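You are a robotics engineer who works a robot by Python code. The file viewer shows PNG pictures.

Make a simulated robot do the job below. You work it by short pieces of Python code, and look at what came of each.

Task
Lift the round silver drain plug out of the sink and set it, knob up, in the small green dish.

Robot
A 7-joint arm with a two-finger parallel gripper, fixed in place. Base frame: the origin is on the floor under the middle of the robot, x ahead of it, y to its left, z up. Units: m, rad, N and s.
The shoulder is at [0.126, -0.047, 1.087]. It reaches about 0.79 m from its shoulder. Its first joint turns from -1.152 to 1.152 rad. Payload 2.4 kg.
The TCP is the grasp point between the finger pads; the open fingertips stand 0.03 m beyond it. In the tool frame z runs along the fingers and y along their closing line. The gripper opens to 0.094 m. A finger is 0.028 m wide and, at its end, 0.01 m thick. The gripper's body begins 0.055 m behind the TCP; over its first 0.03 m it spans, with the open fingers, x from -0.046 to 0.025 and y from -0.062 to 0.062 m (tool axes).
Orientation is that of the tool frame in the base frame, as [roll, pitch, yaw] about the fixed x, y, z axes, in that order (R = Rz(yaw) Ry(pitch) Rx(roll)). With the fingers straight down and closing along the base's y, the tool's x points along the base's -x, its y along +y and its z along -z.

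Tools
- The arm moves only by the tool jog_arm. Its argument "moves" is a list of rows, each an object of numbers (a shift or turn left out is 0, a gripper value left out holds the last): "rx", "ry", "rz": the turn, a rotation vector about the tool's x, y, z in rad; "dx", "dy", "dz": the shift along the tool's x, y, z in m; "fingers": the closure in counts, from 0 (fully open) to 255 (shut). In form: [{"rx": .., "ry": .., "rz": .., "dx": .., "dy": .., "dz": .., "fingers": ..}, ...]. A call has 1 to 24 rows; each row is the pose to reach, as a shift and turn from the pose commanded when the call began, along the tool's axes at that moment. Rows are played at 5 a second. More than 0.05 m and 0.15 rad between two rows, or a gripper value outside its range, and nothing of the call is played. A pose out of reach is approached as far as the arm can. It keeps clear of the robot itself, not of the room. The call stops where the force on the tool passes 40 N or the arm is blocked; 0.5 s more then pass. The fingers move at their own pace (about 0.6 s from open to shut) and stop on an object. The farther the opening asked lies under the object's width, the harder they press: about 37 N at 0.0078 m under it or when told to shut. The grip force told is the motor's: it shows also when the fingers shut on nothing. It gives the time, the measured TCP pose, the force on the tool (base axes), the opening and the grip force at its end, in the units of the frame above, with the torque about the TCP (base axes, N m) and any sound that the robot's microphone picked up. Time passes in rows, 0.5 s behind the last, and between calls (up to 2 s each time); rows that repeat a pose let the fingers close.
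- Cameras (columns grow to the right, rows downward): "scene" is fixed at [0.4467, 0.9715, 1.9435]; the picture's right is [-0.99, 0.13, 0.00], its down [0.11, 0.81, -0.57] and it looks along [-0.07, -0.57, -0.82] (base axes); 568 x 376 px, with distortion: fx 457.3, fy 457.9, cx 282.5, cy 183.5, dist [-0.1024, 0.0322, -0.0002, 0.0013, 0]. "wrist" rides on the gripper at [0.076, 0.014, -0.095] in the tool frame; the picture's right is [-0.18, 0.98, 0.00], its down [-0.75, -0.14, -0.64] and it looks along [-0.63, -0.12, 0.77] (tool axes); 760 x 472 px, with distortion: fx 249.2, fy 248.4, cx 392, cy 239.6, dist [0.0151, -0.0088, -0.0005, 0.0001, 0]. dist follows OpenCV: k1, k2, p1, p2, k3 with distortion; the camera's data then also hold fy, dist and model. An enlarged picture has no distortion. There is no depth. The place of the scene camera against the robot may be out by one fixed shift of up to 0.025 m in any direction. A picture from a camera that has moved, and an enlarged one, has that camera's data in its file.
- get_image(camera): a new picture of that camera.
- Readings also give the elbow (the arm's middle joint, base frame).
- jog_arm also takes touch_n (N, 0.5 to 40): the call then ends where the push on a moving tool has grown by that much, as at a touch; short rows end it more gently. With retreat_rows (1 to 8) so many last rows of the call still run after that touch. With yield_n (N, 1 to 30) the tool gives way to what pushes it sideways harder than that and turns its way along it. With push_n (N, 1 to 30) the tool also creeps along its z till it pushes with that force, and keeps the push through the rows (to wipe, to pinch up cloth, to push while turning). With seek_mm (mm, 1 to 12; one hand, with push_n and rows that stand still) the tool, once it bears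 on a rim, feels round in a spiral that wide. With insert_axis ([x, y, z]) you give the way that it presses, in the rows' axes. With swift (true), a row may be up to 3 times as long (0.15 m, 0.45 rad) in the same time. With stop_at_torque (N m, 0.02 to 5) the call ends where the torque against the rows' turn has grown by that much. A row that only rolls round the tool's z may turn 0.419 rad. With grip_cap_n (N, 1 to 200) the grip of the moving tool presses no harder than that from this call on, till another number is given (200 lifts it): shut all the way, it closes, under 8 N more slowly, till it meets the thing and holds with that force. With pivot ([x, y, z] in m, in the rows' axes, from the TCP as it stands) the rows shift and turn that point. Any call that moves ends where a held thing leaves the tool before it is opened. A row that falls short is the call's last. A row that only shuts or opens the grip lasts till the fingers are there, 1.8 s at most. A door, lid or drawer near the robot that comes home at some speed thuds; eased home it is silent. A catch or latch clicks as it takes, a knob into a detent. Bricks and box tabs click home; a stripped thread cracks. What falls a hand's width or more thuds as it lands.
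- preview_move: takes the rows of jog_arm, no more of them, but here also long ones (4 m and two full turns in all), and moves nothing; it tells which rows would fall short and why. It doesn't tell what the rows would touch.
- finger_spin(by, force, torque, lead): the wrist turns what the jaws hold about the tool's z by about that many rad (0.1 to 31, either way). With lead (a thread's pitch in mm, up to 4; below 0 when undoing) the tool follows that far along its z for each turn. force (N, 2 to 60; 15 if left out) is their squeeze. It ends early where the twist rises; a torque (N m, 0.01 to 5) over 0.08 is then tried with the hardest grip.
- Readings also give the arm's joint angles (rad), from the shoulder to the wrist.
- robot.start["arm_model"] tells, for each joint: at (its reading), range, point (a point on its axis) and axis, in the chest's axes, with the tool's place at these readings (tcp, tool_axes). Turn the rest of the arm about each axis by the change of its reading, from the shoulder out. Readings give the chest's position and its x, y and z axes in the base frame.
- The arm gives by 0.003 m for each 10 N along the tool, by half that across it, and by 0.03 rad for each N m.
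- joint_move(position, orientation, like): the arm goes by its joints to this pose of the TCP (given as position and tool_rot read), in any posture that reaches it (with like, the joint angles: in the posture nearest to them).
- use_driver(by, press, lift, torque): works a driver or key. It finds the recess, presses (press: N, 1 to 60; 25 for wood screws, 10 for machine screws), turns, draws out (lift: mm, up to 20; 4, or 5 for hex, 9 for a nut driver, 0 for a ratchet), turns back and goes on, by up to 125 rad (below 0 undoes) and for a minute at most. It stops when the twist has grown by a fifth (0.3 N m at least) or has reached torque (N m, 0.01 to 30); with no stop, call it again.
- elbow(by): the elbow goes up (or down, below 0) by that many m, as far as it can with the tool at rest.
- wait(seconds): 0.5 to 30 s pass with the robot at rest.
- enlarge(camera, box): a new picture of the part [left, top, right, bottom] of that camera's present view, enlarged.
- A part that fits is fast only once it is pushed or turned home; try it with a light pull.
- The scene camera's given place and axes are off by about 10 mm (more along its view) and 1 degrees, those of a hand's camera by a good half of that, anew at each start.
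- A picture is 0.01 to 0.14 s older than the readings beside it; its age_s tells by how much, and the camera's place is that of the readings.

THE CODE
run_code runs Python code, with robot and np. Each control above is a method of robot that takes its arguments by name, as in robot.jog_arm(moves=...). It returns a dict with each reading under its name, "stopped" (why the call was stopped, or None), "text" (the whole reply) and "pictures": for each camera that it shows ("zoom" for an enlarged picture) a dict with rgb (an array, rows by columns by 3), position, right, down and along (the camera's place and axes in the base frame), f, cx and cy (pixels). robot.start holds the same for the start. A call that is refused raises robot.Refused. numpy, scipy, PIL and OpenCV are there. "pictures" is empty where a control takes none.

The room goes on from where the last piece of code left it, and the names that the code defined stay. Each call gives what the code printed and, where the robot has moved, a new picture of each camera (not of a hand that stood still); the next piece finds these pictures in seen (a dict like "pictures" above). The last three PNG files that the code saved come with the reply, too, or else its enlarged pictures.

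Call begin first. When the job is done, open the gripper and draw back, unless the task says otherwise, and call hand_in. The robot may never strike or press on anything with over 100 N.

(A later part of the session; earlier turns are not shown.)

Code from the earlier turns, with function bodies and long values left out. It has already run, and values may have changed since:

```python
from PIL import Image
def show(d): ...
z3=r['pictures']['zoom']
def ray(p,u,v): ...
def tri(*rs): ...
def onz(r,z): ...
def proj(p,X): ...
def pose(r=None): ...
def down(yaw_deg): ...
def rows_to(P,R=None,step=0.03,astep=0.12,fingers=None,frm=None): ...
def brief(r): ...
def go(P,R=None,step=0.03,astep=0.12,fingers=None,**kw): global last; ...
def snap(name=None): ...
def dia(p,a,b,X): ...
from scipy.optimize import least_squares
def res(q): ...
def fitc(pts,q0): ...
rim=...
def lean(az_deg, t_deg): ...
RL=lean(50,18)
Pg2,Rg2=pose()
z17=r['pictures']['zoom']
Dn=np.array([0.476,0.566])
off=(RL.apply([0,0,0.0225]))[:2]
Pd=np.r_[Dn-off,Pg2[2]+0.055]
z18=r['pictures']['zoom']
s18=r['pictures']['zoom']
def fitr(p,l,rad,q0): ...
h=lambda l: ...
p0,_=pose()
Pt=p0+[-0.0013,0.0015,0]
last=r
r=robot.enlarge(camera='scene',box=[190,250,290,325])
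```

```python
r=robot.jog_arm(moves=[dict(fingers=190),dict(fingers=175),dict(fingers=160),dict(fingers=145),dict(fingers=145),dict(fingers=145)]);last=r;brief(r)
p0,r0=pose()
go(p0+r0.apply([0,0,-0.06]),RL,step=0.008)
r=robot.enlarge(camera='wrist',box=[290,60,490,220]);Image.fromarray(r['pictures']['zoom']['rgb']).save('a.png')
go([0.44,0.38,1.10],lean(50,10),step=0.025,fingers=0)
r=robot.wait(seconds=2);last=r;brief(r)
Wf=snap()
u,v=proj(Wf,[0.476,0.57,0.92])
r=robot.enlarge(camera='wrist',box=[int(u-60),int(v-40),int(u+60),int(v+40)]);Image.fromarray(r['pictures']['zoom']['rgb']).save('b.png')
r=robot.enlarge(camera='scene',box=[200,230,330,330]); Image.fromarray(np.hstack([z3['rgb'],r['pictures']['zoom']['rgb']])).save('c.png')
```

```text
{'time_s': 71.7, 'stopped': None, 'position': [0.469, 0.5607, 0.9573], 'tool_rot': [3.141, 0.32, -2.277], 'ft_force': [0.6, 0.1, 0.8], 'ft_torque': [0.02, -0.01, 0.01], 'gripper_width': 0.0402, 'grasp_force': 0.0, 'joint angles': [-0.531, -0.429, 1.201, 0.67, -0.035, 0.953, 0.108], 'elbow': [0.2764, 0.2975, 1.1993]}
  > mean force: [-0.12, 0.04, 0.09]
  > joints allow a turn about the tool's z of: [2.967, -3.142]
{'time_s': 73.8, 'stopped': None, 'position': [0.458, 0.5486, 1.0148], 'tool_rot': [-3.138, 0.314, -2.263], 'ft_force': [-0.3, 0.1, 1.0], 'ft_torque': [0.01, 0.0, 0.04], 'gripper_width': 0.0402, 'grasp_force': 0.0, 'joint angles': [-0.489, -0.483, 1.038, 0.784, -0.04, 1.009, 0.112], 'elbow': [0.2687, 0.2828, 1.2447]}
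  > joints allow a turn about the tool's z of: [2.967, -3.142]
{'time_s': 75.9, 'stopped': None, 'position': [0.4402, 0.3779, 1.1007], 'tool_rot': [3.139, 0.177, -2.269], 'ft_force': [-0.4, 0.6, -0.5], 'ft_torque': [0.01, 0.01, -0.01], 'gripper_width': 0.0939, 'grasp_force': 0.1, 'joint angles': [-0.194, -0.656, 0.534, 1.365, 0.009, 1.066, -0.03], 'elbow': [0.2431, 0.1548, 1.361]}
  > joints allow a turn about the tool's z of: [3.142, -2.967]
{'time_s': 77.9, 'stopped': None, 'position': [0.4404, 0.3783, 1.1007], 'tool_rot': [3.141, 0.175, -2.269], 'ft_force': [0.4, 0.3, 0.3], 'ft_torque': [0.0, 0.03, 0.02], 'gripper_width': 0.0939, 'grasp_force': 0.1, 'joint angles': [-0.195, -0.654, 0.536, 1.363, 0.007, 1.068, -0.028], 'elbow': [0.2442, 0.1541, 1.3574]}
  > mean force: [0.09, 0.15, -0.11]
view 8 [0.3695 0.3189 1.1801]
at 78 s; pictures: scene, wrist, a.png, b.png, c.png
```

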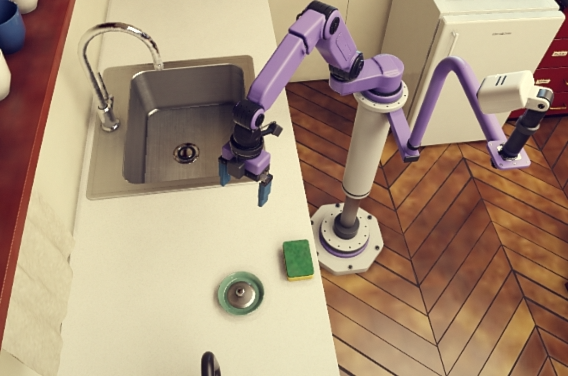

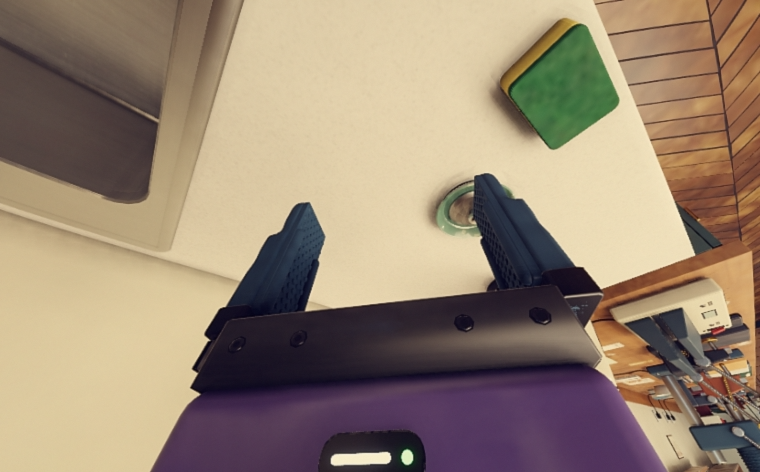

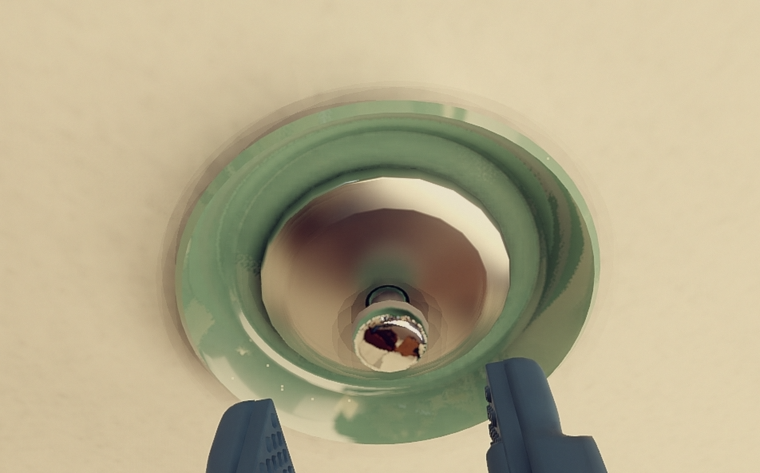

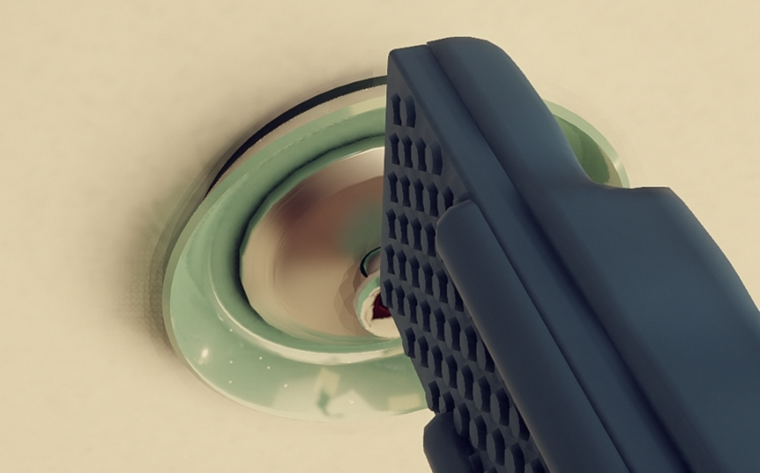

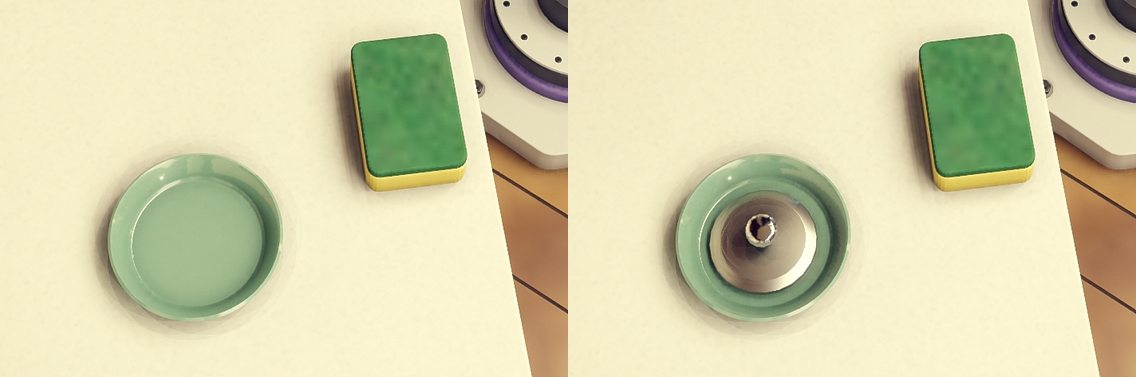

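Request:
hand_in()

```text
Handed in.
```

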